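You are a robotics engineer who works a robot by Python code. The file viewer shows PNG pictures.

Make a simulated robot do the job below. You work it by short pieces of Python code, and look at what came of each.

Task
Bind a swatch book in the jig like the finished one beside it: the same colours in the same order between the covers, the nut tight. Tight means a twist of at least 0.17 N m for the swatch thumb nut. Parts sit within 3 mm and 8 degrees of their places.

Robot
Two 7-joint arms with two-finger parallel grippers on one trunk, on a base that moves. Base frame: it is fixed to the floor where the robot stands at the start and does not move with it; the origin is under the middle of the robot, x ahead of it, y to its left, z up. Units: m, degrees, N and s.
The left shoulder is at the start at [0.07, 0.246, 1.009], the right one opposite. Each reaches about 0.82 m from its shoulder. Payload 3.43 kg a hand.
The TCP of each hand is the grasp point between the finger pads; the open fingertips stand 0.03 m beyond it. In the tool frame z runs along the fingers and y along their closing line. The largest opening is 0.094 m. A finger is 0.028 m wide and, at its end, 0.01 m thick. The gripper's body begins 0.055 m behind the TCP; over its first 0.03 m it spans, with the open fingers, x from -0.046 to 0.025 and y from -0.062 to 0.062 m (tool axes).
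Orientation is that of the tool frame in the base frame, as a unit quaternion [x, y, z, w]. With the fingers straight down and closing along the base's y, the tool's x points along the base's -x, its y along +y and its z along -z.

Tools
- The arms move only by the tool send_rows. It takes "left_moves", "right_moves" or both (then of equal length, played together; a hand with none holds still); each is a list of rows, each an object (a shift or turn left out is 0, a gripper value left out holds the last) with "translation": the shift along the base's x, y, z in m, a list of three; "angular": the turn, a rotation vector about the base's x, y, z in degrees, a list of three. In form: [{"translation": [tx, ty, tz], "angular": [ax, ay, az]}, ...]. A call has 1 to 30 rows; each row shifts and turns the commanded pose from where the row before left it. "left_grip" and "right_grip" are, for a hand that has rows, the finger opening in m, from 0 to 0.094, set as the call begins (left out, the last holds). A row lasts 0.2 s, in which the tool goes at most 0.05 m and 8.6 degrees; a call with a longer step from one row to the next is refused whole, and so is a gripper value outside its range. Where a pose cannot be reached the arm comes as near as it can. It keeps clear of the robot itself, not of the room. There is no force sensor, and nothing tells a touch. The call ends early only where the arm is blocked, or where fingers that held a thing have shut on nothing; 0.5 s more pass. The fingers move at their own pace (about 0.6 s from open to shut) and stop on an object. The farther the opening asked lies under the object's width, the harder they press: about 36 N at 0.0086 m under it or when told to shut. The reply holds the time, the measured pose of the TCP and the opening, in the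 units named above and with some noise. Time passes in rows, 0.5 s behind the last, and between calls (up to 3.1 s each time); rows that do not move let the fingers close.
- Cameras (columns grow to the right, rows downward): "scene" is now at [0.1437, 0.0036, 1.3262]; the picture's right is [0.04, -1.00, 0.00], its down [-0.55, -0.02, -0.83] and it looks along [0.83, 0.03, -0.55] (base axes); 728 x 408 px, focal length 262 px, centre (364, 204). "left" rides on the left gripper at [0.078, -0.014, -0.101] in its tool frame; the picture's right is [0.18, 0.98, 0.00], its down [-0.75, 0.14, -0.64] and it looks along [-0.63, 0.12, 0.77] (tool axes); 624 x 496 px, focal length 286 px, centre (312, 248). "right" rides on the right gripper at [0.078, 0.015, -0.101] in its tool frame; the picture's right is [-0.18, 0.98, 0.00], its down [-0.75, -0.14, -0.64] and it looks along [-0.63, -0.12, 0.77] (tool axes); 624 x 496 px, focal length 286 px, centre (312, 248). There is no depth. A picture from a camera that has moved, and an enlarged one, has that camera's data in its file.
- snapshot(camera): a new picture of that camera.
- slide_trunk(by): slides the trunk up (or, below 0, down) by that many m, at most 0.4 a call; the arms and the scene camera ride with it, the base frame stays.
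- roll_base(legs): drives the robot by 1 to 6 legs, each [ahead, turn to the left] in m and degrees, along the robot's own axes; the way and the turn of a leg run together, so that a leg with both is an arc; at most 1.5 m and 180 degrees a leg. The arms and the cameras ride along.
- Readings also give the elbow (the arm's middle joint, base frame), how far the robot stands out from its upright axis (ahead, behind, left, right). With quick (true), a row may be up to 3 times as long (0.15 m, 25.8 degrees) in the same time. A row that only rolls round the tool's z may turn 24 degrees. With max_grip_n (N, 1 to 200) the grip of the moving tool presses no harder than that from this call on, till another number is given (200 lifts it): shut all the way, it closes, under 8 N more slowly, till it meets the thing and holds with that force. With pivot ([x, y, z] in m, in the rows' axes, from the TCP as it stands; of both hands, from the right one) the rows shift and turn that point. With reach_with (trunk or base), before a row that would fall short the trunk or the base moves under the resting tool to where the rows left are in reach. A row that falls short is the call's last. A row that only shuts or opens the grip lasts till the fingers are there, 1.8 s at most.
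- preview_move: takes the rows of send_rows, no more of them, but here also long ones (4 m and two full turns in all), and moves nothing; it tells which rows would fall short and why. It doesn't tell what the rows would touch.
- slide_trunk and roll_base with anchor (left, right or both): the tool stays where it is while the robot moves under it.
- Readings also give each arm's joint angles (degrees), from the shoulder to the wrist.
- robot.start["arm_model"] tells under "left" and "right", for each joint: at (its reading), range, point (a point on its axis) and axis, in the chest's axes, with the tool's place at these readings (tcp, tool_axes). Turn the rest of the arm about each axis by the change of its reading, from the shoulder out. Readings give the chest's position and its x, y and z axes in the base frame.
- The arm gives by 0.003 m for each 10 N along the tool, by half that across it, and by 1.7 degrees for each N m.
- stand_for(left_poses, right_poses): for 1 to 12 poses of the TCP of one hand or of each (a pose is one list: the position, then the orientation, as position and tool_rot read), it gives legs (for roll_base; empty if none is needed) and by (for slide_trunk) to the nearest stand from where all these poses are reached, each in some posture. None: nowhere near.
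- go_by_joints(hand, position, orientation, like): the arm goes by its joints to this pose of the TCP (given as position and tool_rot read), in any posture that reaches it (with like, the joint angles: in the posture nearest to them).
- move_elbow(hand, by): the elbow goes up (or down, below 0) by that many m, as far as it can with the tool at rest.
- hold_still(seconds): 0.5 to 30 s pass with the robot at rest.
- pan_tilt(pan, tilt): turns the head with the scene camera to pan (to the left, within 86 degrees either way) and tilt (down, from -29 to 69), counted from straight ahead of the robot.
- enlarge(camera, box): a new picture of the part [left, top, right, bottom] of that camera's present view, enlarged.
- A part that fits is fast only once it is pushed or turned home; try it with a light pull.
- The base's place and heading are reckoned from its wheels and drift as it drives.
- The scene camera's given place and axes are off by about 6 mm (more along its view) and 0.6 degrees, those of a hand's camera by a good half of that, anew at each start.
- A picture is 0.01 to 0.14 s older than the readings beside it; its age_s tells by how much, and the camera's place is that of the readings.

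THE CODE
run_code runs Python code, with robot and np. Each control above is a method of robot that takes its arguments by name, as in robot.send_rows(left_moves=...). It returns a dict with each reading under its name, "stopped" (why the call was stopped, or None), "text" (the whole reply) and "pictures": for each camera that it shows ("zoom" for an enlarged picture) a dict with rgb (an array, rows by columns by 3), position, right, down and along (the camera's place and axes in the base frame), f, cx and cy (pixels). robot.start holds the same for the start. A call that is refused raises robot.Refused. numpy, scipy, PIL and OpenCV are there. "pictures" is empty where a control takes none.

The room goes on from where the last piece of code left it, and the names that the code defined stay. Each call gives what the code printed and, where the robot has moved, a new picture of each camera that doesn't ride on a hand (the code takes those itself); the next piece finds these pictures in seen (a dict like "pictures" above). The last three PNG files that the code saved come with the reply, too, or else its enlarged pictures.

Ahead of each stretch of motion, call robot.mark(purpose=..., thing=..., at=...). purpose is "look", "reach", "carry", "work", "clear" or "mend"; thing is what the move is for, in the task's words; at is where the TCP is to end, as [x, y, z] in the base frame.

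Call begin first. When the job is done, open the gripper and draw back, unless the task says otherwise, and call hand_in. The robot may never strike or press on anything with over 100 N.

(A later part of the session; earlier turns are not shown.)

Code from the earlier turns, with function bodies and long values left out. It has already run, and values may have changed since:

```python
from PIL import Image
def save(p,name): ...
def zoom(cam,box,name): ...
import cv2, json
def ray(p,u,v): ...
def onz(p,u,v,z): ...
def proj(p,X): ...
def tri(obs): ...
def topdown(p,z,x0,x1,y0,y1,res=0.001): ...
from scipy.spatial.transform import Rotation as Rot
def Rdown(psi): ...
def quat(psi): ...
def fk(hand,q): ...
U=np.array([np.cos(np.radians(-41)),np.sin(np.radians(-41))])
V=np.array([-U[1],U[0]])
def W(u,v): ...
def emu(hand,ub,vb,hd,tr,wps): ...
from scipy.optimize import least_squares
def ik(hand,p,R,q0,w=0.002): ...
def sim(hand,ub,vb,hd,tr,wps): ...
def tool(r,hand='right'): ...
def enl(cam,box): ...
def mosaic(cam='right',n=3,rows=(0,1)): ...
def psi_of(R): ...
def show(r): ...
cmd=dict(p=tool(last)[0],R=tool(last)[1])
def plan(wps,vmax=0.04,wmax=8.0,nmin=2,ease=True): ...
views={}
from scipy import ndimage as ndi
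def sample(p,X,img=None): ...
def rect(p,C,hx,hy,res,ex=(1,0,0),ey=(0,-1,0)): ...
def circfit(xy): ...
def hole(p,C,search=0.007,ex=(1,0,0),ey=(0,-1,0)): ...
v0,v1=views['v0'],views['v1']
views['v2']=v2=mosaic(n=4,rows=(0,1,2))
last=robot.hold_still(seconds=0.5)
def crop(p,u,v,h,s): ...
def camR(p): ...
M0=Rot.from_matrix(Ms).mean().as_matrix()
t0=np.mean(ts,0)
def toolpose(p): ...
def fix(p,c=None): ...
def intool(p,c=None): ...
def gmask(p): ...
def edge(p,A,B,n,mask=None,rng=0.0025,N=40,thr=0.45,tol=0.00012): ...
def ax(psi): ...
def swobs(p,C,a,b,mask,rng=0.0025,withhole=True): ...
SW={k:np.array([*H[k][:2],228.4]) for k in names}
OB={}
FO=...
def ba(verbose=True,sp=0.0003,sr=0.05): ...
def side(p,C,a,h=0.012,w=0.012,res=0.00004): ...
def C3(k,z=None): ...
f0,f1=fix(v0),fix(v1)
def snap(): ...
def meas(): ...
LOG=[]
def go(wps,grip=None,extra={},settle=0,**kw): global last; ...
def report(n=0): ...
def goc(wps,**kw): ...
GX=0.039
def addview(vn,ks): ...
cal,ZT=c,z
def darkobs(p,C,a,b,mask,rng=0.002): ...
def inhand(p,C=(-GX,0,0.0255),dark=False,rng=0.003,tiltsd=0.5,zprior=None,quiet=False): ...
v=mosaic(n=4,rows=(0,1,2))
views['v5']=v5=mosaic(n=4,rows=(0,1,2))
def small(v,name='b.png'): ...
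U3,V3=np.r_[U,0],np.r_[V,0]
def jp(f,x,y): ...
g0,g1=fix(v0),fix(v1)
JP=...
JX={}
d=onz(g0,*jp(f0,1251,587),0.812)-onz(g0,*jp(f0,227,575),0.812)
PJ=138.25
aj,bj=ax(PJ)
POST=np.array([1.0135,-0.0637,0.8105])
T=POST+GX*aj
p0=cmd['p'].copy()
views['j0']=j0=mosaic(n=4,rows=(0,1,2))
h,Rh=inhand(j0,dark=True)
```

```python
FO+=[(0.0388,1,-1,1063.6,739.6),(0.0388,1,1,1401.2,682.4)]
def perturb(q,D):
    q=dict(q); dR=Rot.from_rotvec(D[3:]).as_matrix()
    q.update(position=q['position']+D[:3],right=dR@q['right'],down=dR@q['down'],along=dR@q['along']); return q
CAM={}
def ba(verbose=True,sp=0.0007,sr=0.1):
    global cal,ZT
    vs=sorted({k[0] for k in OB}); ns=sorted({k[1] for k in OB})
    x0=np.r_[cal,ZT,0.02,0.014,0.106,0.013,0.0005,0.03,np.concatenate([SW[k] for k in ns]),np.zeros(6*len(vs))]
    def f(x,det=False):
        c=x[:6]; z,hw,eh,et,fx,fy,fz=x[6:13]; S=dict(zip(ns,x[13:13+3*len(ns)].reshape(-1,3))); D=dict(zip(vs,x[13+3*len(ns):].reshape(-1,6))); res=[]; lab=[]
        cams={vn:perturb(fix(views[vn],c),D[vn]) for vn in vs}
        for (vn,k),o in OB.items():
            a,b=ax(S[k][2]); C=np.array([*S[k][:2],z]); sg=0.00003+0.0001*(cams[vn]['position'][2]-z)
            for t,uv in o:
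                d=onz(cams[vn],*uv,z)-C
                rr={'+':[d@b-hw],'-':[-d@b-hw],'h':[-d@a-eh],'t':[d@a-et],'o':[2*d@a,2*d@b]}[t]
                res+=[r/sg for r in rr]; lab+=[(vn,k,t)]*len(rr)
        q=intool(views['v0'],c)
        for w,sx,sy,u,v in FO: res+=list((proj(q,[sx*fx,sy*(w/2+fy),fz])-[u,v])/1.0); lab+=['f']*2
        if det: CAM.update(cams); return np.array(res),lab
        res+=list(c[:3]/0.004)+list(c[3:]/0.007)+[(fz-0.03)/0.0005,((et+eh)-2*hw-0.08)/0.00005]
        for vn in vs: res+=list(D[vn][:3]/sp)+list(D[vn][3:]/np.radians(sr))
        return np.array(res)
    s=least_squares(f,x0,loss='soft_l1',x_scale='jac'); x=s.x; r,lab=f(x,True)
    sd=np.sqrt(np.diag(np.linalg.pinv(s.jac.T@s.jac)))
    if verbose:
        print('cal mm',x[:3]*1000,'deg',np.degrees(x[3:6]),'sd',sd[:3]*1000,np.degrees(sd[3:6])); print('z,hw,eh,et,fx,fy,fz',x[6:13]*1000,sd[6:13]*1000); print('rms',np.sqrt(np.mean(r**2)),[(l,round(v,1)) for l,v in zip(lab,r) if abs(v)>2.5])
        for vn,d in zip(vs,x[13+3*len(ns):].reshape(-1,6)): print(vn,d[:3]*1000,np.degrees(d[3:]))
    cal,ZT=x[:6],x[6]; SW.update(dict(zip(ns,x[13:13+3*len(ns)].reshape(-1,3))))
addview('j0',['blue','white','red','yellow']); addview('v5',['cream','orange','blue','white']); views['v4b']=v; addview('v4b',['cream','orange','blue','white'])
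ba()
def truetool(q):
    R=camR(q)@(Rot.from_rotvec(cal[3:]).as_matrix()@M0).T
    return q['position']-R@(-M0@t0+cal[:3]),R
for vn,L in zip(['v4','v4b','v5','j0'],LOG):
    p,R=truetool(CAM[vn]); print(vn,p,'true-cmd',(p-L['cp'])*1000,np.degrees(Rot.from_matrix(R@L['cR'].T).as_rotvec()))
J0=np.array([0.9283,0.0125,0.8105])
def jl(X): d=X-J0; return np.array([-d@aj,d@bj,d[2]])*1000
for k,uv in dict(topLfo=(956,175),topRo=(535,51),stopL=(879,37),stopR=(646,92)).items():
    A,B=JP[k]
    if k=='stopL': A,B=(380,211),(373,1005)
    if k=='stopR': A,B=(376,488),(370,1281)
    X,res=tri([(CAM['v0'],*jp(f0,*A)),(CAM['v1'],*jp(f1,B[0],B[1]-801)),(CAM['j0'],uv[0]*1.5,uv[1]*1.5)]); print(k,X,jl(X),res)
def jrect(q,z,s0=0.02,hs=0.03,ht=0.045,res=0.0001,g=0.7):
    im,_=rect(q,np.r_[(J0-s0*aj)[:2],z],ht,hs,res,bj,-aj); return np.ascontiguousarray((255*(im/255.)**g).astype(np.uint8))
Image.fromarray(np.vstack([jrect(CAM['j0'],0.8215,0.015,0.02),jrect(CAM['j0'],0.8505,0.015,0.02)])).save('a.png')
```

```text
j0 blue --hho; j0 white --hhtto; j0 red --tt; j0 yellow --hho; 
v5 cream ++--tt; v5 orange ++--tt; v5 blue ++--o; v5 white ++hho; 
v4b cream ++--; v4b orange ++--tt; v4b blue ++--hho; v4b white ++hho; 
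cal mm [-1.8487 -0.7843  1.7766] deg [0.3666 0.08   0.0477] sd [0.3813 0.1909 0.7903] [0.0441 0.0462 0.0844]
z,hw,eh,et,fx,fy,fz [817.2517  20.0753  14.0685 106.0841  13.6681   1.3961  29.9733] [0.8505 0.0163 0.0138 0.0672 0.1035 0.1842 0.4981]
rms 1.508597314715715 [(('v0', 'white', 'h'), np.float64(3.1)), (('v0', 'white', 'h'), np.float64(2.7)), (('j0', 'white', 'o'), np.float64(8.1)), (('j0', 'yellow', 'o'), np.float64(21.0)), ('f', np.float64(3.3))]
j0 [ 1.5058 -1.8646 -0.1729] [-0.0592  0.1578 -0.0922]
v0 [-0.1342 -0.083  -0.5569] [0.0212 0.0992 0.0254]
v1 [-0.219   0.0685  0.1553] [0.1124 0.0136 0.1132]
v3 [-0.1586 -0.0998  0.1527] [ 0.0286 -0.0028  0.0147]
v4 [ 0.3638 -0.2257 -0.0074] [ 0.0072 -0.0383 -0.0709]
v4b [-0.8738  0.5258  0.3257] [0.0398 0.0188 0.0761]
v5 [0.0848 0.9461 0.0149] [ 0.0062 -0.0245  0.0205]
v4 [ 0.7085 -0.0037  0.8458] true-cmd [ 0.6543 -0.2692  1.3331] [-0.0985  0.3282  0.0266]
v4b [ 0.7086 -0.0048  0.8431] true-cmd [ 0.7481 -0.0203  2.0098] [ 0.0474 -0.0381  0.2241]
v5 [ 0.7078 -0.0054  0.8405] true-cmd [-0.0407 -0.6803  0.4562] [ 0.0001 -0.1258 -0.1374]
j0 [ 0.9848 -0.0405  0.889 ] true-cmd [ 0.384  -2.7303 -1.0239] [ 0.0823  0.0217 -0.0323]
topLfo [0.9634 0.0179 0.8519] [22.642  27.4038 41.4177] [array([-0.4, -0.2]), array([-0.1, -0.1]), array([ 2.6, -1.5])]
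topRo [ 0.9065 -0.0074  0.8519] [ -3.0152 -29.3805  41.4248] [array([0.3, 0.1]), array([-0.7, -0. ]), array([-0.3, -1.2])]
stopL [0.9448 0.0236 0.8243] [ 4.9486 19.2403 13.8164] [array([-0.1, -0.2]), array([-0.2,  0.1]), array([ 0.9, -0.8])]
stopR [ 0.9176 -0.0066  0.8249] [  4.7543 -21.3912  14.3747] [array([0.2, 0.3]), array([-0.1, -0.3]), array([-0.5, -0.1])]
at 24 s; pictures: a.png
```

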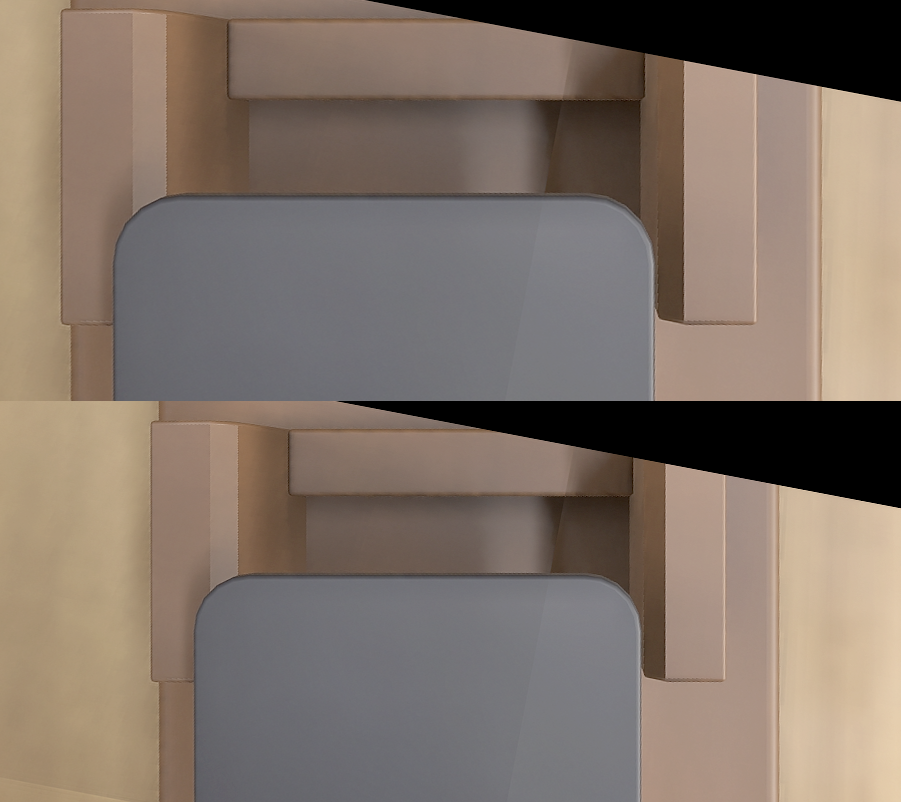

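```python
def hole(p,C,search=0.004,ex=(1,0,0),ey=(0,-1,0)):
    C=np.asarray(C,float); ex=np.asarray(ex,float); ey=np.asarray(ey,float)
    im,X=rect(p,C,search+0.006,search+0.006,0.0001,ex,ey); im=im.astype(float)
    top=np.median(im.reshape(-1,3),0); d=np.linalg.norm(im-top,axis=2); d=np.minimum(d,70)
    yy,xx=np.mgrid[-60:61,-60:61]; rr=np.hypot(xx,yy); k=(rr<33)/(rr<33).sum()-((rr>37)&(rr<58))/((rr>37)&(rr<58)).sum()
    s=cv2.filter2D(d,-1,k); m=60; s[:m]=s[-m:]=-99; s[:,:m]=s[:,-m:]=-99
    i,j=np.unravel_index(s.argmax(),s.shape); C=X[i,j]
    for it,w in enumerate((0.0012,0.0006)):
        th=np.radians(np.arange(0,360,4)); rs=np.arange(0.0035+w,0.0035-w,-0.00001)
        dirs=np.cos(th)[:,None]*ex+np.sin(th)[:,None]*ey
        g=sample(p,C+dirs[:,None,:]*rs[None,:,None]); top=np.median(g[:,:20],1,keepdims=True)
        L=(g*top).sum(2)/np.linalg.norm(top,axis=2)
        gr=-ndi.gaussian_filter1d(L,6,axis=1,order=1); e=[]
        for row in gr:
            i0=np.argmax(row>0.4*row.max())
            while i0+1<len(row) and row[i0+1]>row[i0]: i0+=1
            e.append(rs[i0])
        e=np.array(e); c,r,res=circfit(np.c_[e*np.cos(th),e*np.sin(th)]); C=C+c[0]*ex+c[1]*ey
    return C,r,res
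def addview(vn,ks,rng=0.003):
    v=views[vn]; m=gmask(v); f=CAM.get(vn) or fix(v)
    for k in ks:
        o=swobs(f,C3(k),*ax(SW[k][2]),m,rng,k!='dark')
        if o: OB[(vn,k)]=o; print(vn,k,''.join(x[0] for x in o),end='; ')
    print()
addview('j0',['blue','white','red','yellow'],0.0015)
ba()
for vn,L in zip(['v4','v4b','v5','j0'],LOG):
    p,R=truetool(CAM[vn]); print(vn,p,'true-cmd',(p-L['cp'])*1000,np.degrees(Rot.from_matrix(R@L['cR'].T).as_rotvec()))
for k,uv in dict(topLfo=(956,175),topRo=(535,51),stopL=(879,37),stopR=(646,92)).items():
    A,B=JP[k]
    if k=='stopL': A,B=(380,211),(373,1005)
    if k=='stopR': A,B=(376,488),(370,1281)
    X,res=tri([(CAM['v0'],*jp(f0,*A)),(CAM['v1'],*jp(f1,B[0],B[1]-801)),(CAM['j0'],uv[0]*1.5,uv[1]*1.5)]); print(k,X,jl(X),res)
for k,(A,B) in JP.items():
    X,res=tri([(CAM['v0'],*jp(f0,*A)),(CAM['v1'],*jp(f1,B[0],B[1]-801))]); print(k,X,jl(X))
q=CAM['j0']; print('cam',jl(q['position']))
im=jrect(q,0.8125,0.07,0.09,0.05,0.00015)
hm,_=rect(intool(j0),[-0.04,0,0.025],0.03,0.025,0.0001,(0,1,0),(-1,0,0))
Image.fromarray(im).save('a.png'); Image.fromarray(hm).save('b.png')
```

```text
j0 blue --hho; j0 white ++--hhtto; j0 red ++--tt; j0 yellow --hho; 
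cal mm [-1.8326 -0.835   1.8062] deg [0.3521 0.0691 0.0374] sd [0.3792 0.1839 0.7882] [0.0415 0.0437 0.0839]
z,hw,eh,et,fx,fy,fz [817.1377  20.0706  14.0678 106.0783  13.6675   1.3879  29.9729] [0.8482 0.016  0.0135 0.0672 0.1035 0.1836 0.4982]
rms 0.6359747518543051 [(('v0', 'white', 'h'), np.float64(3.0)), (('v0', 'white', 'h'), np.float64(2.6)), ('f', np.float64(3.4))]
j0 [ 1.0307 -1.5858  0.3669] [-0.0471  0.0033 -0.0056]
v0 [-0.0436 -0.1252 -0.6316] [0.0113 0.1122 0.0083]
v1 [-0.1716  0.0581  0.0825] [0.1013 0.0257 0.0965]
v3 [-0.1872 -0.0891  0.046 ] [ 0.0132 -0.0083  0.0029]
v4 [ 0.3373 -0.21   -0.1107] [-0.0099 -0.044  -0.0821]
v4b [-0.9005  0.5417  0.2225] [0.0226 0.0132 0.0648]
v5 [ 0.061   0.9664 -0.0872] [-0.0112 -0.0296  0.0081]
v4 [ 0.7085 -0.0037  0.8457] true-cmd [ 0.6468 -0.295   1.2217] [-0.1156  0.3226  0.0153]
v4b [ 0.7085 -0.0048  0.8429] true-cmd [ 0.7404 -0.0461  1.8985] [ 0.0302 -0.0436  0.2127]
v5 [ 0.7078 -0.0054  0.8404] true-cmd [-0.0457 -0.7033  0.3454] [-0.0173 -0.1309 -0.1498]
j0 [ 0.9847 -0.0401  0.8896] true-cmd [ 0.2679 -2.3602 -0.3713] [ 0.0944 -0.1327  0.0544]
topLfo [0.9634 0.0179 0.8519] [22.572  27.4416 41.3605] [array([-0.2, -0.1]), array([0.3, 0. ]), array([0.7, 0.4])]
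topRo [ 0.9064 -0.0074  0.852 ] [ -3.1424 -29.4281  41.5147] [array([0.3, 0. ]), array([-0.4,  0. ]), array([-0.7,  0.2])]
stopL [0.9448 0.0236 0.8243] [ 4.8569 19.2658 13.814 ] [array([ 0.1, -0.1]), array([0.2, 0.2]), array([-0.7,  1.1])]
stopR [ 0.9176 -0.0066  0.8248] [  4.6967 -21.3951  14.3141] [array([0.3, 0.3]), array([ 0.1, -0.3]), array([-1.1,  1.2])]
sNL [0.9408 0.0444 0.8139] [-11.935   32.0967   3.3502]
sNR [ 0.8969 -0.005   0.814 ] [-11.7643 -33.9373   3.4932]
sFR [ 1.0122 -0.1074  0.8136] [142.3784 -33.5925   3.057 ]
cLo [0.9438 0.0347 0.8136] [-3.2464 26.883   3.1044]
cRo [ 0.9066 -0.0075  0.8133] [ -2.8532 -29.3893   2.7747]
cLi [0.9394 0.0292 0.8126] [-2.812  19.8328  2.0803]
cRi [ 0.9123 -0.0018  0.8123] [ -2.3756 -21.3503   1.8181]
topLo [0.9449 0.0348 0.851 ] [-2.5026 27.6945 40.4818]
topLfo [0.9639 0.0179 0.8513] [22.9451 27.6921 40.7597]
topRo [ 0.9059 -0.0072  0.8528] [ -3.5498 -29.6381  42.3291]
stopL [0.9391 0.0288 0.8239] [-2.8386 19.372  13.4271]
stopR [ 0.9114 -0.0013  0.8254] [ -3.4381 -21.564   14.8846]
fRi [ 0.9929 -0.0742  0.8158] [105.8848 -21.6435   5.3344]
fRo [ 0.9895 -0.0787  0.8152] [106.3573 -27.2794   4.6945]
fRfo [ 1.0085 -0.0958  0.8154] [131.9833 -27.3951   4.881 ]
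fcorner [ 1.0075 -0.0872  0.8166] [125.4807 -21.6035   6.111 ]
fRob [ 0.9893 -0.0785  0.8133] [106.1538 -27.2883   2.7933]
cam [  1.6124  12.5325 178.058 ]
at 24 s; pictures: a.png, b.png
```

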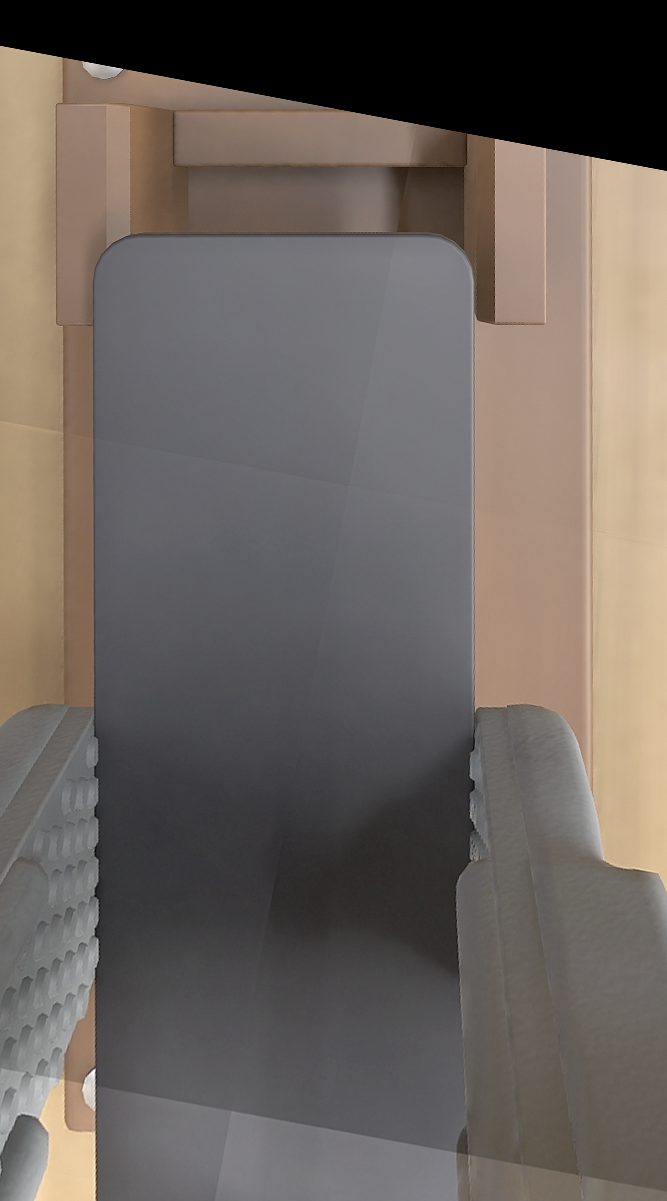

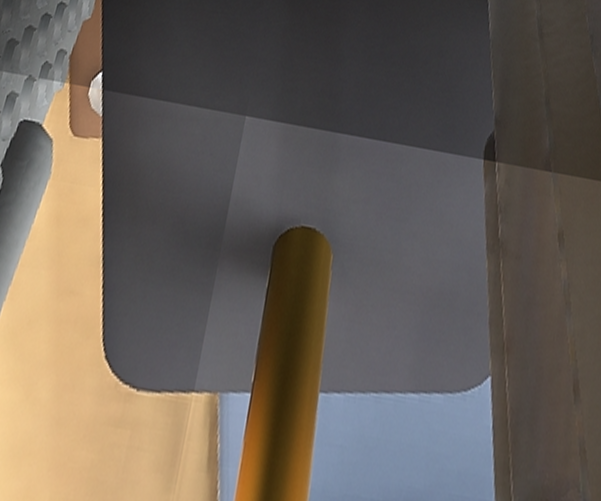

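```python
JC=J0-0.06535*aj-0.001*bj; JC[2]=0.8131
def JW(s,t,z): return JC-s*1e-3*aj+t*1e-3*bj+np.array([0,0,z*1e-3])
def JL(X): d=np.asarray(X)-JC; return np.array([-d@aj,d@bj,d[2]])*1000
def profile(q,A,B,n,mask,rng):
    s=np.linspace(0,1,48); ds=np.arange(-round(rng/2e-5),round(rng/2e-5)+1)*2e-5; base=A+(B-A)*s[:,None]
    X=base[:,None,:]+ds[None,:,None]*n; uv=proj(q,X); Hh,Ww=q['rgb'].shape[:2]
    ok=(uv[...,0]>3)&(uv[...,0]<Ww-4)&(uv[...,1]>3)&(uv[...,1]<Hh-4)
    ok&=mask[np.clip(uv[...,1].astype(int),0,Hh-1),np.clip(uv[...,0].astype(int),0,Ww-1)]==0
    g=np.log(np.clip(sample(q,X),0,255)+25); gr=ndi.gaussian_filter1d(g,5,axis=1,order=1)
    ok=ndi.binary_erosion(ok,np.ones((1,15)),border_value=1); cnt=ok.sum(0)
    m=np.linalg.norm((gr*ok[...,None]).sum(0)/np.maximum(cnt,1)[:,None],axis=1)*(cnt>=10)
    return ds,m,(base*ok[:,len(ds)//2,None]).sum(0)/max(1,cnt[len(ds)//2]),cnt[len(ds)//2]
def leafmask(v,h,Rh,m):
    pts=[h+Rh@np.array([x,y,0]) for x in(-0.0145,0.1066) for y in(-0.0206,0.0206)]
    cv2.fillConvexPoly(m,cv2.convexHull(proj(intool(v),pts).astype(np.int32)),1); return m
zc=38.9; zs=11.5
L_=dict(Lo=((-66,-28.5,zc),(-45,-28.5,zc),'t'),Lc=((-66,-22.7,zc),(-50,-22.7,zc),'t'),Ln=((-68.5,-27.8,zc),(-68.5,-23,zc),'s'),Lf=((-42.8,-27.8,zc),(-42.8,-24,zc),'s'),
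 Ro=((-60,28.4,zc),(-45,28.4,zc),'t'),Rc=((-60,22.6,zc),(-45,22.6,zc),'t'),Rf=((-42.8,23.2,zc),(-42.8,27.8,zc),'s'),
 S1=((-60.6,-18,zs),(-60.6,0,zs),'s'),S2=((-60.6,0,zs),(-60.6,19,zs),'s'),SL=((-67,-20.5,zs),(-62,-20.5,zs),'t'))
q=CAM['j0']; mk=leafmask(j0,h,Rh,gmask(j0)); LM={}
def px(u,v,z): return onz(q,u*1.5,v*1.5,z)
raw={k:(JW(*A),JW(*B),bj if d=='t' else -aj) for k,(A,B,d) in L_.items()}
raw.update(T1=(px(1212,30,0.80),px(1200,170,0.80),bj),T2=(px(1180,370,0.80),px(1163,540,0.80),bj),T3=(px(1161,560,0.80),px(1147,700,0.80),bj))
for k,(A,B,n) in raw.items():
    ds,m,mid,cnt=profile(q,A,B,n,mk,0.0006); d=ds[m.argmax()]; LM[k]=(A+d*n,B+d*n,n); print(k,round(d*1000,2),round(m.max(),4),cnt,JL(A+d*n))
OFF=np.r_[CAM['j0']['position']-fix(j0)['position']]
def locate(v,h=None,Rh=None,quiet=False):
    mk=gmask(v)
    if h is not None: mk=leafmask(v,h,Rh,mk)
    q=perturb(fix(v),np.r_[OFF,0,0,0]); g=np.arange(-3,3.01,0.1)*1e-3
    D=np.stack(np.meshgrid(g,g,g,indexing='ij'),-1).reshape(-1,3); Dw=D@np.array([-aj,bj,[0,0,1]]); sc=-0.03*((D/0.001)**2).sum(1)
    for k,(A,B,n) in LM.items():
        ds,m,mid,cnt=profile(q,A,B,n,mk,0.005)
        if m.max()==0: continue
        r=(A+B)/2-q['position']; m=np.sqrt(ndi.maximum_filter1d(m,15 if k[0]=='T' else 7)/max(m.max(),0.01))
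        sc+=np.interp(-(Dw@n)+Dw[:,2]*(r@n)/r[2],ds,m)
    x=np.r_[OFF+Dw[sc.argmax()],0,0,0]
    for it in range(2):
        q=perturb(fix(v),x); o=[]
        for k,(A,B,n) in LM.items():
            ds,m,mid,cnt=profile(q,A,B,n,mk,0.0006 if it==0 else 0.0004); i=m.argmax()
            if cnt>=10 and m.max()>0.003 and 2<i<len(ds)-3: o.append((k,proj(q,mid+ds[i]*n),mid,n))
        f0_=fix(v)
        def f(x):
            q=perturb(f0_,x)
            return np.r_[[(onz(q,*uv,mid[2])-mid)@n/(0.00007 if k[0]=='T' else 0.00005) for k,uv,mid,n in o],(x[:3]-OFF)/0.0012,np.degrees(x[3:])/0.08]
        s=least_squares(f,x,loss='soft_l1',x_scale='jac'); x=s.x
    q=perturb(fix(v),x); p,R=truetool(q)
    if not quiet:
        print('loc off',np.round(x[:3]*1000,2),np.round(np.degrees(x[3:]),2),{k[0]:round(float(r)*0.05,2) for k,r in zip(o,s.fun)})
        print('  tool',np.round(JL(p),2),'true-cmd',np.round(JL(p)-JL(cmd['p']),2),'psi %.2f'%psi_of(R))
        if h is not None: print('  hole',np.round(JL(p+R@h),2),'tail',np.round(JL(p+R@(h+Rh@[0.106,0,0])),2),'roll %.2f'%np.degrees((R@Rh)[2,1]))
    return p,R,q
h,Rh=inhand(j0,(-0.040,0,0.025),dark=True,rng=0.0012,tiltsd=0.2)
p,R,q=locate(j0,h,Rh)
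Image.fromarray(np.zeros((8,8,3),np.uint8)).save('a.png')
```

```text
Lo -0.02 0.0426 48 [-66.   -28.52  38.9 ]
Lc 0.1 0.0149 36 [-66.  -22.6  38.9]
Ln 0.06 0.0438 48 [-68.44 -27.8   38.9 ]
Lf -0.02 0.0211 34 [-42.82 -27.8   38.9 ]
Ro 0.16 0.0363 48 [-60.    28.56  38.9 ]
Rc 0.0 0.1122 48 [-60.   22.6  38.9]
Rf 0.08 0.0556 48 [-42.72  23.2   38.9 ]
S1 -0.24 0.0279 48 [-60.84 -18.    11.5 ]
S2 -0.06 0.0354 48 [-60.66   0.    11.5 ]
SL 0.14 0.0571 48 [-67.   -20.36  11.5 ]
T1 0.04 0.0322 48 [-49.4325  83.8397 -13.1   ]
T2 -0.24 0.0854 48 [ 15.7372  84.199  -13.1   ]
T3 -0.6 0.0 1 [ 71.1848  84.0653 -13.1   ]
in hand mm [-40.2    0.18  24.83] deg [-0.01  0.22 -0.07] ++--tt res [-0.14  0.13 -0.02  0.02  0.01 -0.01]
loc off [ 1.06 -1.63  0.36] [-0.03  0.02  0.  ] {'Lo': 0.0, 'Lc': 0.0, 'Ln': 0.0, 'Lf': -0.0, 'Ro': -0.01, 'Rc': -0.01, 'Rf': 0.01, 'S1': -0.0, 'S2': -0.01, 'SL': 0.0, 'T1': 0.01, 'T2': 0.0}
  tool [11.74 -0.7  76.49] true-cmd [ 1.79 -1.58 -0.41] psi 138.31
  hole [51.95 -0.4  51.68] tail [-54.05  -0.64  52.06] roll 0.17
at 24 s; pictures: a.png
```

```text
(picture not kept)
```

```python
def dJ(s,t,z): return JW(s,t,z)-JC
h[1]=0.00005; Rh=Rot.from_rotvec(np.radians([0,0.22,0.05])).as_matrix()
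p0=cmd['p'].copy()
go([(p0+dJ(-5.3,0.6,-7),cmd['R'],1.5),(p0+dJ(-5.9,0.6,-33),cmd['R'],3)],settle=1)
def tiles(): return mosaic(n=4,rows=(0,1,2))
views['j1']=v=tiles(); inhand(v,(-0.040,0,0.025),dark=True,rng=0.0012,tiltsd=0.2); p,R,q=locate(v,h,Rh); small(v)
```

```text
t 25.4 rows 6 p [ 0.9783 -0.0331  0.8566] psi 138.28 w 0.0388 q [99.0, 44.5, 35.7, 63.5, -40.8, -61.0, 77.8] el [0.7135, -0.1035, 1.2389] cz 1.2283 stop None
   meas-cmd mm [-2.1  0.3 -0.4] deg [ 0.19 -0.16  0.03]  reading-meas [ 1.  -1.6  1.2] [-0.13  0.01 -0.12]
in hand mm [-39.63   0.32  24.38] deg [-0.01  0.26 -0.06] ++--tt res [-0.12  0.11 -0.02  0.02  0.01 -0.01]
loc off [ 1.41 -2.74  0.87] [-0.01  0.    0.  ] {'Lo': 0.02, 'Lc': -0.02, 'Ln': -0.05, 'Lf': 0.13, 'Ro': -0.01, 'Rc': -0.01, 'Rf': -0.05, 'S1': 0.03, 'SL': 0.01, 'T1': 0.04, 'T2': -0.03}
  tool [ 5.14 -0.84 44.35] true-cmd [ 1.09 -2.32  0.45] psi 138.28
  hole [45.33 -0.66 19.52] tail [-60.67  -0.63  19.94] roll 0.24
at 25 s; pictures: scene, b.png
```

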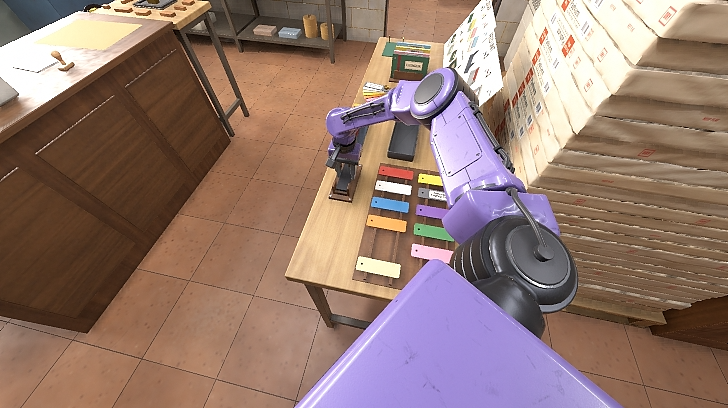

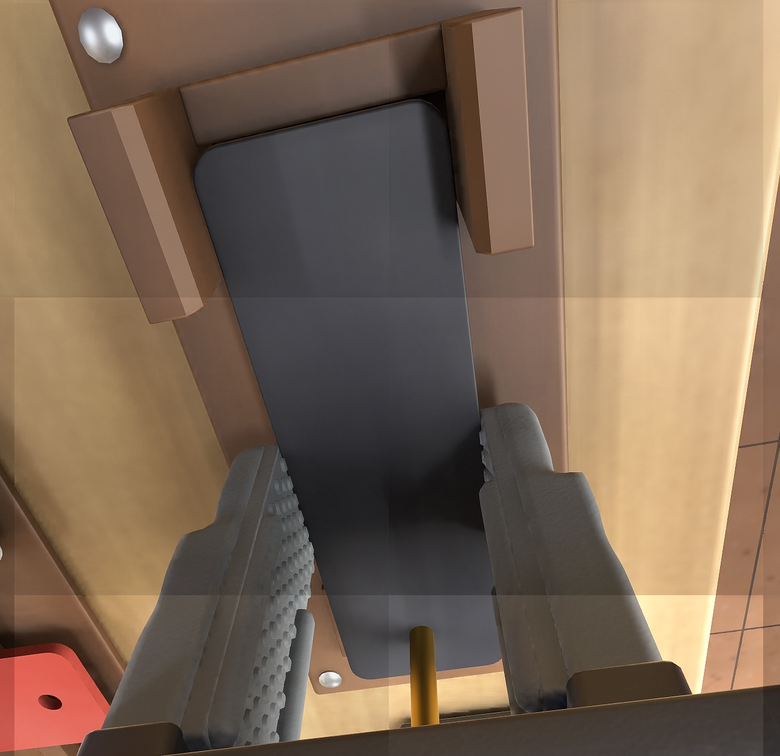

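```python
p0=cmd['p'].copy()
go([(p0+dJ(0.8,0.8,-2.5),cmd['R'],1),(p0+dJ(0.8,0.9,-10),cmd['R'],2)],settle=1)
views['j2']=v=tiles(); inhand(v,(-0.040,0,0.025),dark=True,rng=0.0012,tiltsd=0.2); p,R,q=locate(v,h,Rh); small(v)
```

```text
t 26.6 rows 4 p [ 0.9795 -0.0355  0.8462] psi 138.31 w 0.0388 q [96.8, 43.5, 36.2, 61.4, -40.0, -60.2, 76.6] el [0.7144, -0.0977, 1.2318] cz 1.2283 stop None
   meas-cmd mm [-2.1 -2.3 -0.8] deg [ 0.01 -0.12  0.06]  reading-meas [0.8 0.3 0.7] [-0.06  0.02 -0.04]
in hand mm [-40.17   0.3   24.39] deg [-0.01  0.22 -0.06] ++--tt res [-0.08  0.08 -0.02  0.02  0.01 -0.01]
loc off [ 1.81 -0.94  0.53] [ 0.08 -0.04 -0.  ] {'Lo': 0.02, 'Lc': -0.02, 'Ln': -0.24, 'Lf': 0.14, 'Ro': 0.0, 'Rc': 0.0, 'Rf': -0.03, 'S1': 0.16, 'S2': -0.02, 'SL': 0.0, 'T1': 0.0, 'T2': -0.02}
  tool [ 6.79 -0.09 33.62] true-cmd [ 1.93 -2.47 -0.28] psi 138.30
  hole [47.01  0.08  8.83] tail [-58.99   0.07   9.13] roll 0.18
at 27 s; pictures: scene, b.png
```

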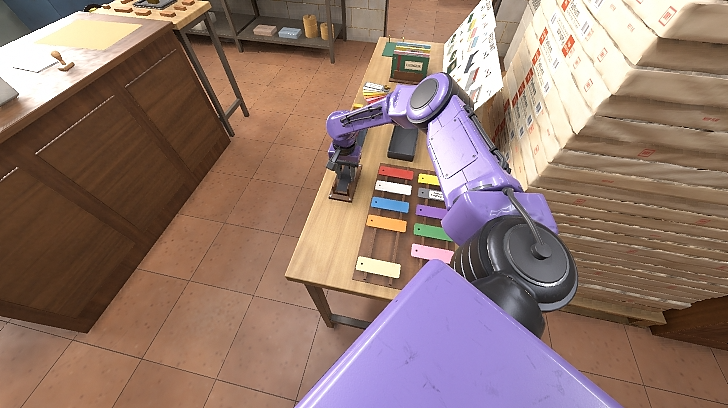

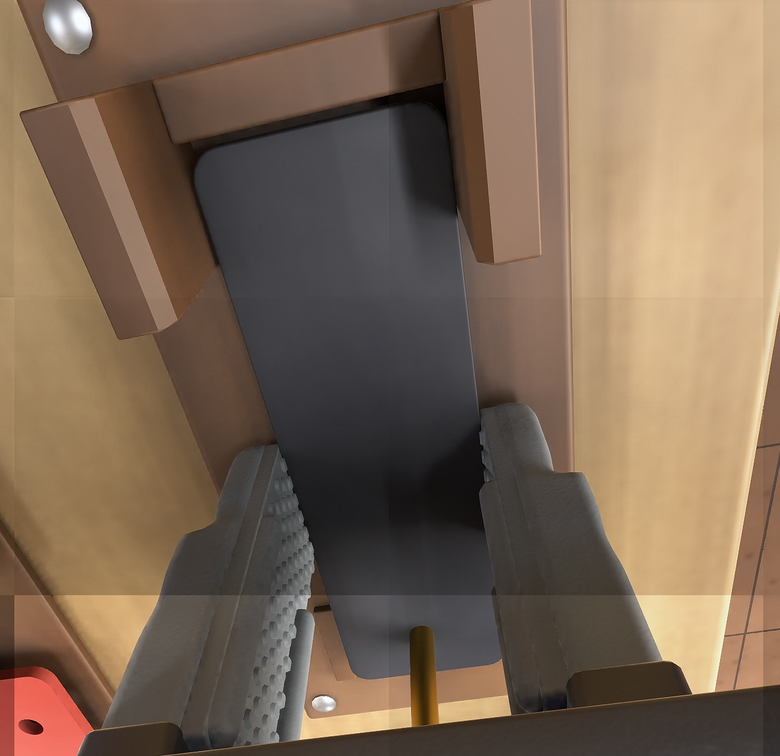

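```python
p0=cmd['p'].copy()
go([(p0+dJ(-1.3,0,-1.0),cmd['R'],1),(p0+dJ(-1.3,0,-3.4),cmd['R'],2)],settle=1)
views['j3']=v=tiles(); inhand(v,(-0.040,0,0.025),dark=True,rng=0.0012,tiltsd=0.2); p,R,q=locate(v,h,Rh); small(v)
save(enl('scene',[306,160,386,205]),'a.png')
```

```text
t 27.6 rows 4 p [ 0.9795 -0.0346  0.8438] psi 138.27 w 0.0388 q [96.6, 43.3, 36.0, 61.4, -40.1, -59.8, 76.6] el [0.7127, -0.0973, 1.2299] cz 1.2283 stop None
   meas-cmd mm [-1.1 -2.3  0.2] deg [ 0.06 -0.18  0.02]  reading-meas [ 0.4 -0.5 -0. ] [ 0.01  0.03 -0.11]
in hand mm [-40.16   0.31  24.38] deg [-0.01  0.15 -0.08] ++--tt res [-0.04  0.04 -0.02  0.02  0.03 -0.03]
loc off [ 0.75 -0.98  0.18] [ 0.01 -0.02  0.06] {'Lo': 0.04, 'Lc': -0.02, 'Ln': -0.22, 'Lf': 0.19, 'Ro': -0.02, 'Rc': 0.0, 'Rf': 0.0, 'SL': 0.01, 'T1': 0.01, 'T2': -0.02}
  tool [ 5.44 -0.17 30.93] true-cmd [ 1.89 -2.55  0.43] psi 138.33
  hole [45.68  0.02  6.18] tail [-60.32  -0.04   6.39] roll 0.19
at 28 s; pictures: scene, b.png, a.png
```

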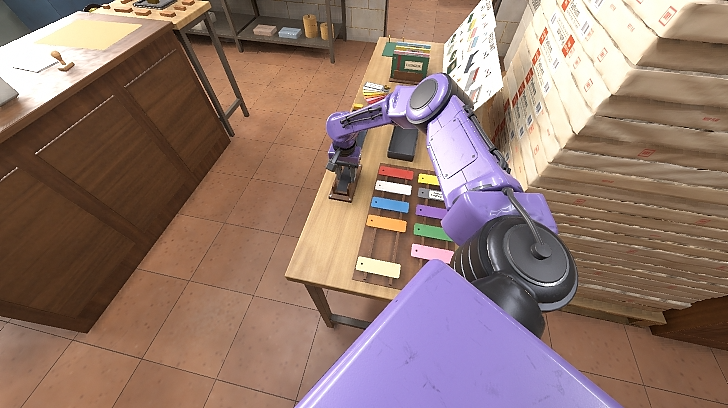

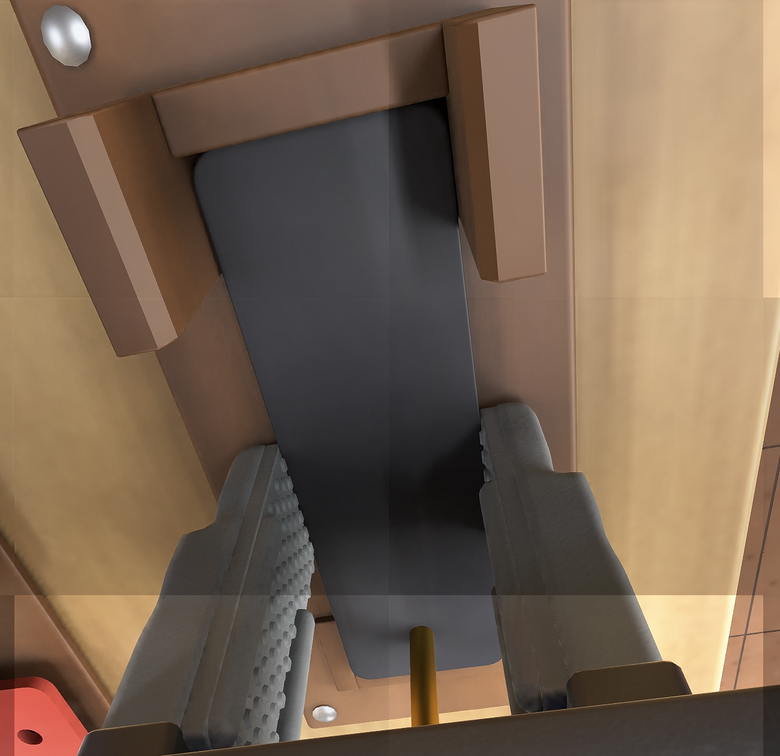

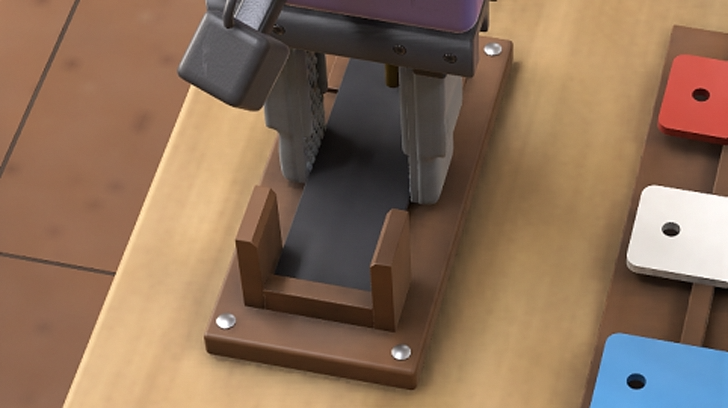

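```python
go([(cmd['p']+dJ(0.1,0,-0.9),cmd['R'])],nmin=1)
p0=cmd['p'].copy()
robot.mark(purpose='clear',thing='back cover with the post',at=(p0+dJ(0,0,56)).tolist())
go([(p0+dJ(0,0,1),cmd['R'],1),(p0+dJ(0,0,56),cmd['R'],2.5)],grip=0.056)
views['j4']=v=tiles(); p,R,q=locate(v); small(v)
im,_=rect(q,JW(0,0,3.4),0.08,0.04,0.00012,-aj,-bj); Image.fromarray((255*(im/255.)**0.7).astype(np.uint8)).save('c.png')
save(enl('scene',[306,160,386,205]),'a.png')
```

```text
t 27.9 rows 1 p [ 0.9805 -0.0341  0.8437] psi 138.26 w 0.0388 q [96.5, 43.3, 36.1, 61.3, -40.1, -59.7, 76.5] el [0.713, -0.0976, 1.2289] cz 1.2283 stop None
   meas-cmd mm [-0.2 -1.7  1. ] deg [ 0.05 -0.2   0.01]  reading-meas [ 0.2 -1.   0.1] [0.01 0.05 0.01]
t 29.6 rows 4 p [ 0.9781 -0.0345  0.8984] psi 138.31 w 0.056 q [106.4, 47.0, 34.2, 68.6, -41.3, -65.3, 81.1] el [0.7027, -0.1174, 1.265] cz 1.2278 stop None
   meas-cmd mm [-2.6 -2.  -0.3] deg [ 0.12 -0.28  0.06]  reading-meas [ 0.3 -0.1 -0.1] [-0.05  0.14 -0.14]
loc off [ 0.81 -1.39 -0.19] [-0.01  0.05 -0.03] {'Lo': 0.18, 'Lc': -0.02, 'Ln': -0.04, 'Lf': 0.02, 'Ro': -0.0, 'Rc': -0.02, 'Rf': 0.0, 'S1': 0.12, 'S2': -0.04, 'SL': -0.02, 'T1': 0.02, 'T2': 0.0}
  tool [ 4.54 -1.48 85.04] true-cmd [ 0.89 -3.86 -0.56] psi 138.28
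at 30 s; pictures: scene, b.png, c.png, a.png
```

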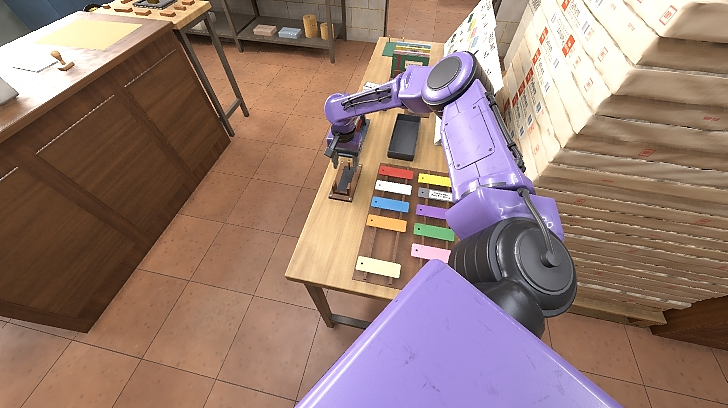

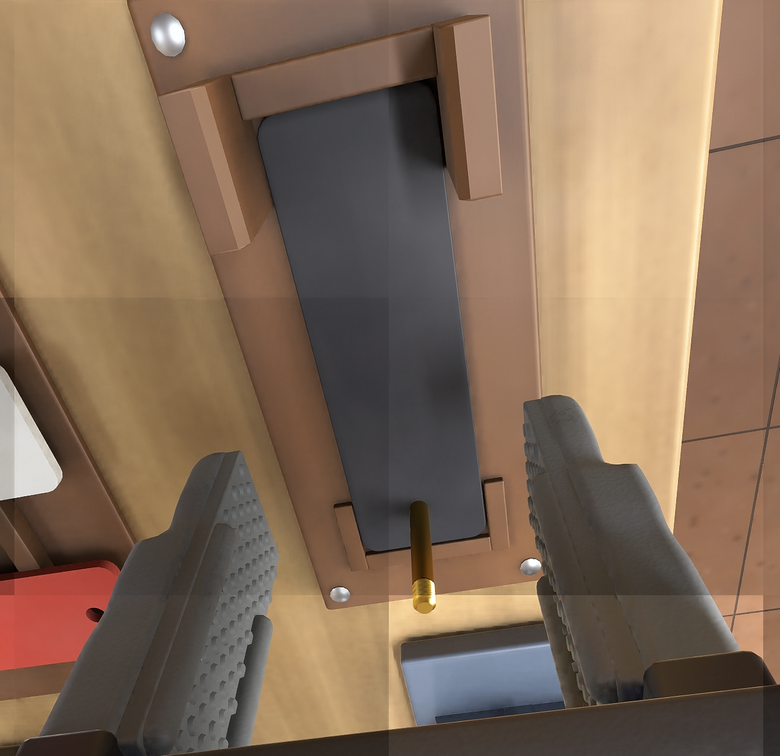

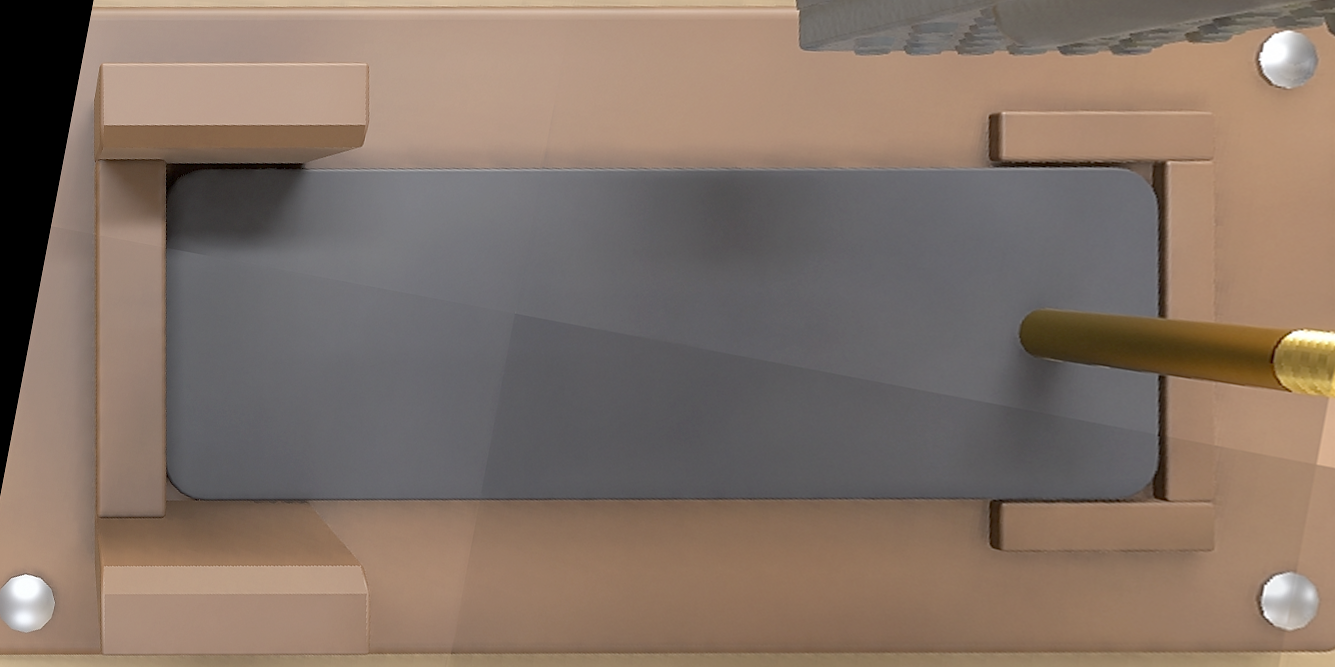

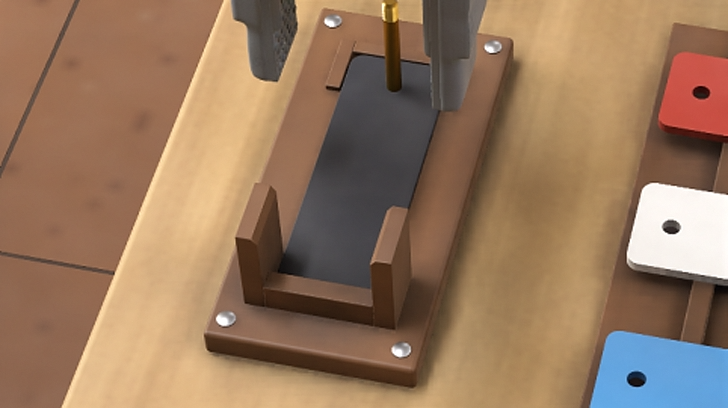

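```python
def tipview(q,z=50,s=46,t=0,half=0.008,res=0.00004):
    im,_=rect(q,JW(s,t,z),half,half,res,bj,-aj); im=np.ascontiguousarray(im); n=im.shape[0]//2
    for rr in (2,3): cv2.circle(im,(n,n),int(rr*1e-3/res),(0,255,255),1)
    return im
tv=tipview(q)
ZG=0.0257
def reach(k,name):
    a,b=ax(SW[k][2]); G=C3(k,ZT+ZG)+GX*a; p0=cmd['p'].copy(); ps0=psi_of(cmd['R']); ps=SW[k][2]
    robot.mark(purpose='reach',thing=name,at=G.tolist())
    zt=max(p0[2],0.9)+0.005
    go([(np.r_[(p0+0.3*(G-p0))[:2],zt],Rdown(ps0+0.3*(ps-ps0))),(np.r_[(p0+0.96*(G-p0))[:2],G[2]+0.028],Rdown(ps0+0.97*(ps-ps0))),(G+[0,0,0.012],Rdown(ps),1.2)],grip=0.056)
    v=tiles(); views['pre_'+k]=v
    h,Rh=inhand(v,(-GX,0,ZG+0.012),dark=False,rng=0.004,tiltsd=0.2); return v,h,Rh
v,h,Rh=reach('green','green swatch'); small(v); Image.fromarray(tv).save('a.png')
```

```text
t 32.8 rows 13 p [ 0.6648 -0.1632  0.855 ] psi 228.21 w 0.056 q [112.9, 134.6, 43.5, 126.3, -93.8, -91.7, -3.8] el [0.3436, -0.2321, 1.1344] cz 1.2279 stop None
   meas-cmd mm [-1.1 -2.1  0.1] deg [ 0.21 -0.22 -0.13]  reading-meas [-1.   0.4  1.7] [-0.22 -0.04 -0.05]
in hand mm [-41.17   0.59  38.39] deg [-0.08  0.14 -0.16] ++--hhtto res [-0.    0.01  0.01  0.02 -0.02  0.02  0.   -0.01  0.    0.01]
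at 33 s; pictures: scene, b.png, a.png
```

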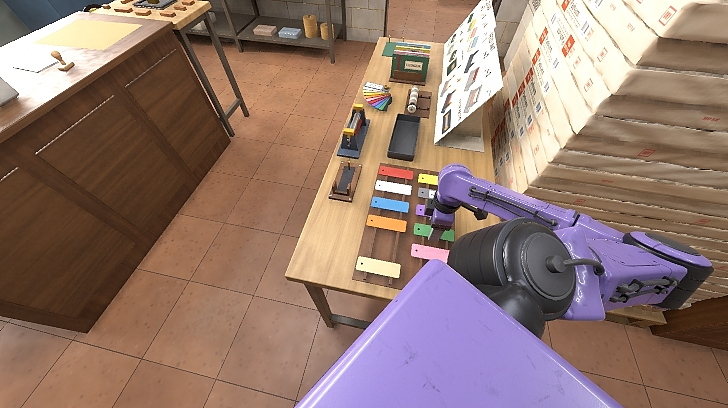

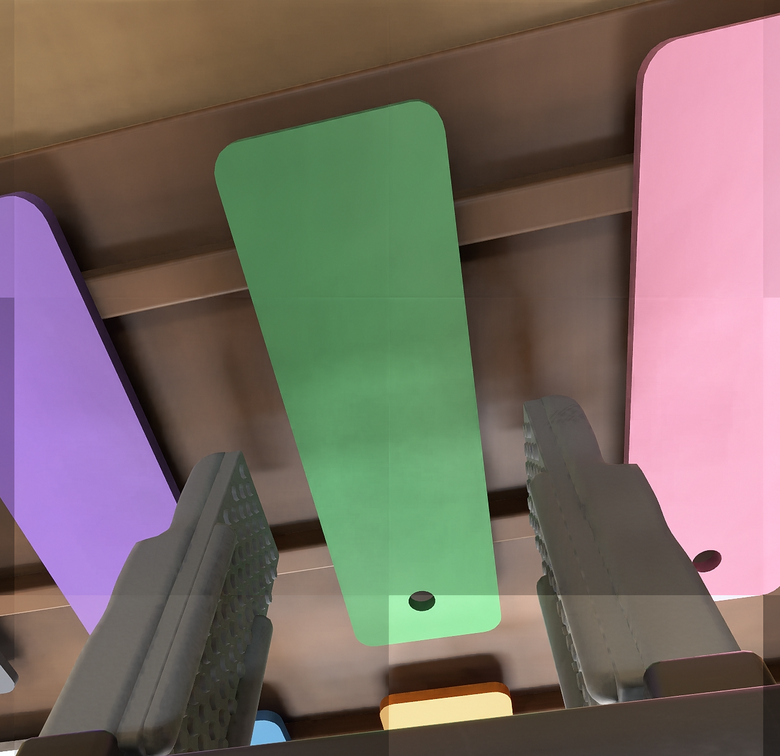

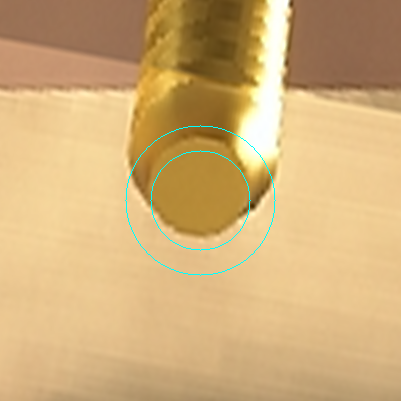

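```python
def take(h,Rh):
    global last
    for it in range(3):
        d=cmd['R']@(h-[-GX,0,ZG]); yaw=np.degrees(np.arctan2(Rh[1,0],Rh[0,0]))
        if it: d=cmd['R']@((h-[-GX,0,ZG])*[0,1,1])
        go([(cmd['p']+d,Rdown(psi_of(cmd['R'])-yaw))],nmin=2 if it==0 else 1,settle=1)
        v=tiles(); h,Rh=inhand(v,(-GX,0,ZG),tiltsd=0.2)
        if 0.0245<h[2]<0.0268 and abs(h[1])<0.002: break
    else: raise Exception('not there')
    last=robot.send_rows(right_moves=[{'translation':[0,0,0]}],right_grip=0.0,max_grip_n=25); report()
    v=tiles(); h,Rh=inhand(v,(h[0],0,h[2]),tiltsd=0.5)
    assert 0.037<last['right_gripper_width']<0.0402
    return v,h,Rh
v,h,Rh=take(h,Rh); small(v)
```

```text
t 33.6 rows 3 p [ 0.6661 -0.1605  0.8428] psi 228.14 w 0.056 q [113.9, 133.6, 40.7, 124.8, -95.8, -89.5, -3.8] el [0.3522, -0.237, 1.1317] cz 1.2279 stop None
   meas-cmd mm [-0.9 -1.5  0.6] deg [ 0.07 -0.25 -0.36]  reading-meas [-0.6 -0.9  0.7] [0.02 0.04 0.02]
in hand mm [-38.64   0.12  25.98] deg [-0.04  0.19 -0.22] ++--hhtto res [-0.01  0.01 -0.02  0.02 -0.    0.01  0.01 -0.01  0.   -0.  ]
t 35.0 rows 0 p [ 0.6659 -0.1603  0.8427] psi 228.42 w 0.0392 q [113.7, 133.2, 40.6, 124.7, -95.9, -89.5, -3.7] el [0.3587, -0.2374, 1.1354] cz 1.2279 stop None
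   meas-cmd mm [-1.1 -1.2  0.6] deg [-0.19 -0.01 -0.09]  reading-meas [-0.1 -1.2  0.6] [ 0.24 -0.09  0.1 ]
in hand mm [-38.32   0.23  24.99] deg [-0.12  0.01  0.02] ++--hhtto res [-0.    0.   -0.01  0.01  0.01  0.01  0.01 -0.01  0.01 -0.  ]
at 35 s; pictures: scene, b.png
```

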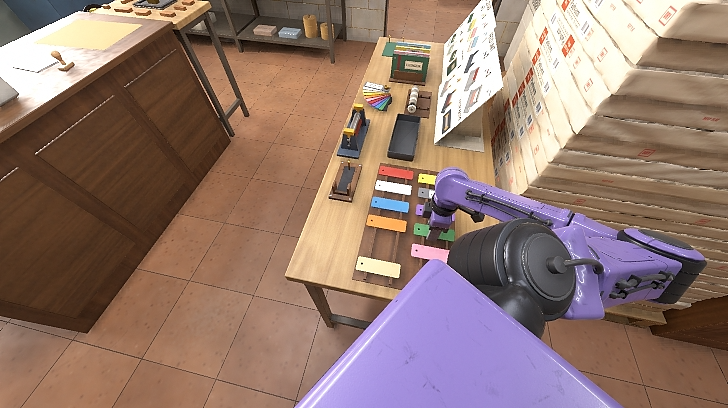

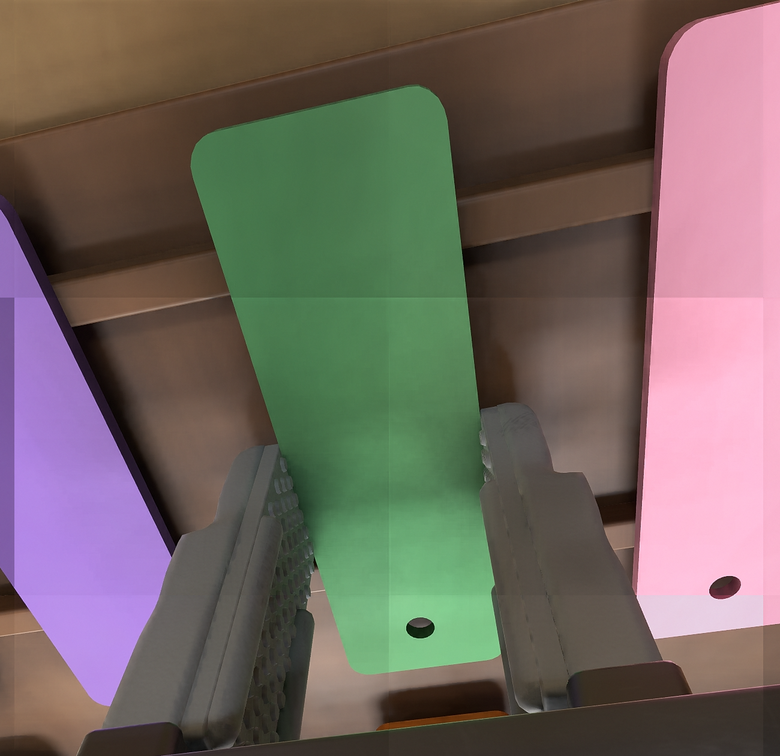

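```python
PS=np.array([45.6,0.0]); EJ=np.array([1.7,-2.1,-0.2])
def holeview(v,h):
    im,_=rect(intool(v),h,0.008,0.008,0.00004,(0,1,0),(-1,0,0)); return im
def combo(v,h=None,name='b.png',other=None):
    a=np.array(Image.fromarray(v['rgb'][:1260,600:1900]).resize((414,401),Image.LANCZOS))
    Image.fromarray(np.hstack([a]+([holeview(v,h)] if h is not None else [])+([other] if other is not None else []))).save(name)
def carry(h,Rh,name,top):
    T=JW(PS[0]+h[0]*1000-EJ[0],PS[1]-h[1]*1000-EJ[1],57.5+h[2]*1000-EJ[2])
    robot.mark(purpose='carry',thing=name,at=JW(PS[0]+h[0]*1000,0,top+h[2]*1000+1).tolist())
    p0=cmd['p'].copy(); ps0=psi_of(cmd['R'])
    def wp(f,z,g,*e): return (np.r_[(p0+f*(T-p0))[:2],z],Rdown(ps0+g*(PJ-ps0)),*e)
    go([wp(0.01,p0[2]+0.018,0,1.3),wp(0.45,T[2]+0.014,0.48),wp(0.995,T[2]+0.011,1),wp(1,T[2],1,1.5)],settle=1)
    v=tiles(); h,Rh=inhand(v,h,rng=0.002); p,R,q=locate(v,h,Rh); combo(v,h)
    return v,h,Rh,p,R
v,h,Rh,p,R=carry(h,Rh,'green swatch',7)
```

```text
t 38.4 rows 16 p [ 0.9819 -0.0335  0.8967] psi 138.10 w 0.0392 q [103.5, 48.2, 39.1, 67.3, -43.8, -67.5, 82.5] el [0.7021, -0.1186, 1.2568] cz 1.228 stop None
   meas-cmd mm [0.1 0.6 0.9] deg [ 0.15 -0.22 -0.15]  reading-meas [ 0.9 -0.4  0.7] [-0.09  0.07 -0.19]
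in hand mm [-38.31   0.23  25.02] deg [-0.2   0.05 -0.01] ++--hhtto res [-0.01 -0.   -0.02 -0.   -0.   -0.01  0.02 -0.01 -0.01 -0.01]
loc off [-0.35 -1.88  0.65] [ 0.03  0.13 -0.07] {'Lo': 0.03, 'Lc': 0.01, 'Ln': 0.0, 'Lf': -0.04, 'Ro': -0.0, 'Rf': -0.02, 'S1': 0.22, 'S2': 0.0, 'SL': -0.23, 'T1': 0.02, 'T2': 0.01}
  tool [ 5.99  0.55 84.08] true-cmd [ 0.41 -1.33  1.39] psi 138.04
  hole [44.27  0.72 59.02] tail [-61.73   1.11  59.22] roll 0.40
at 38 s; pictures: scene, b.png
```

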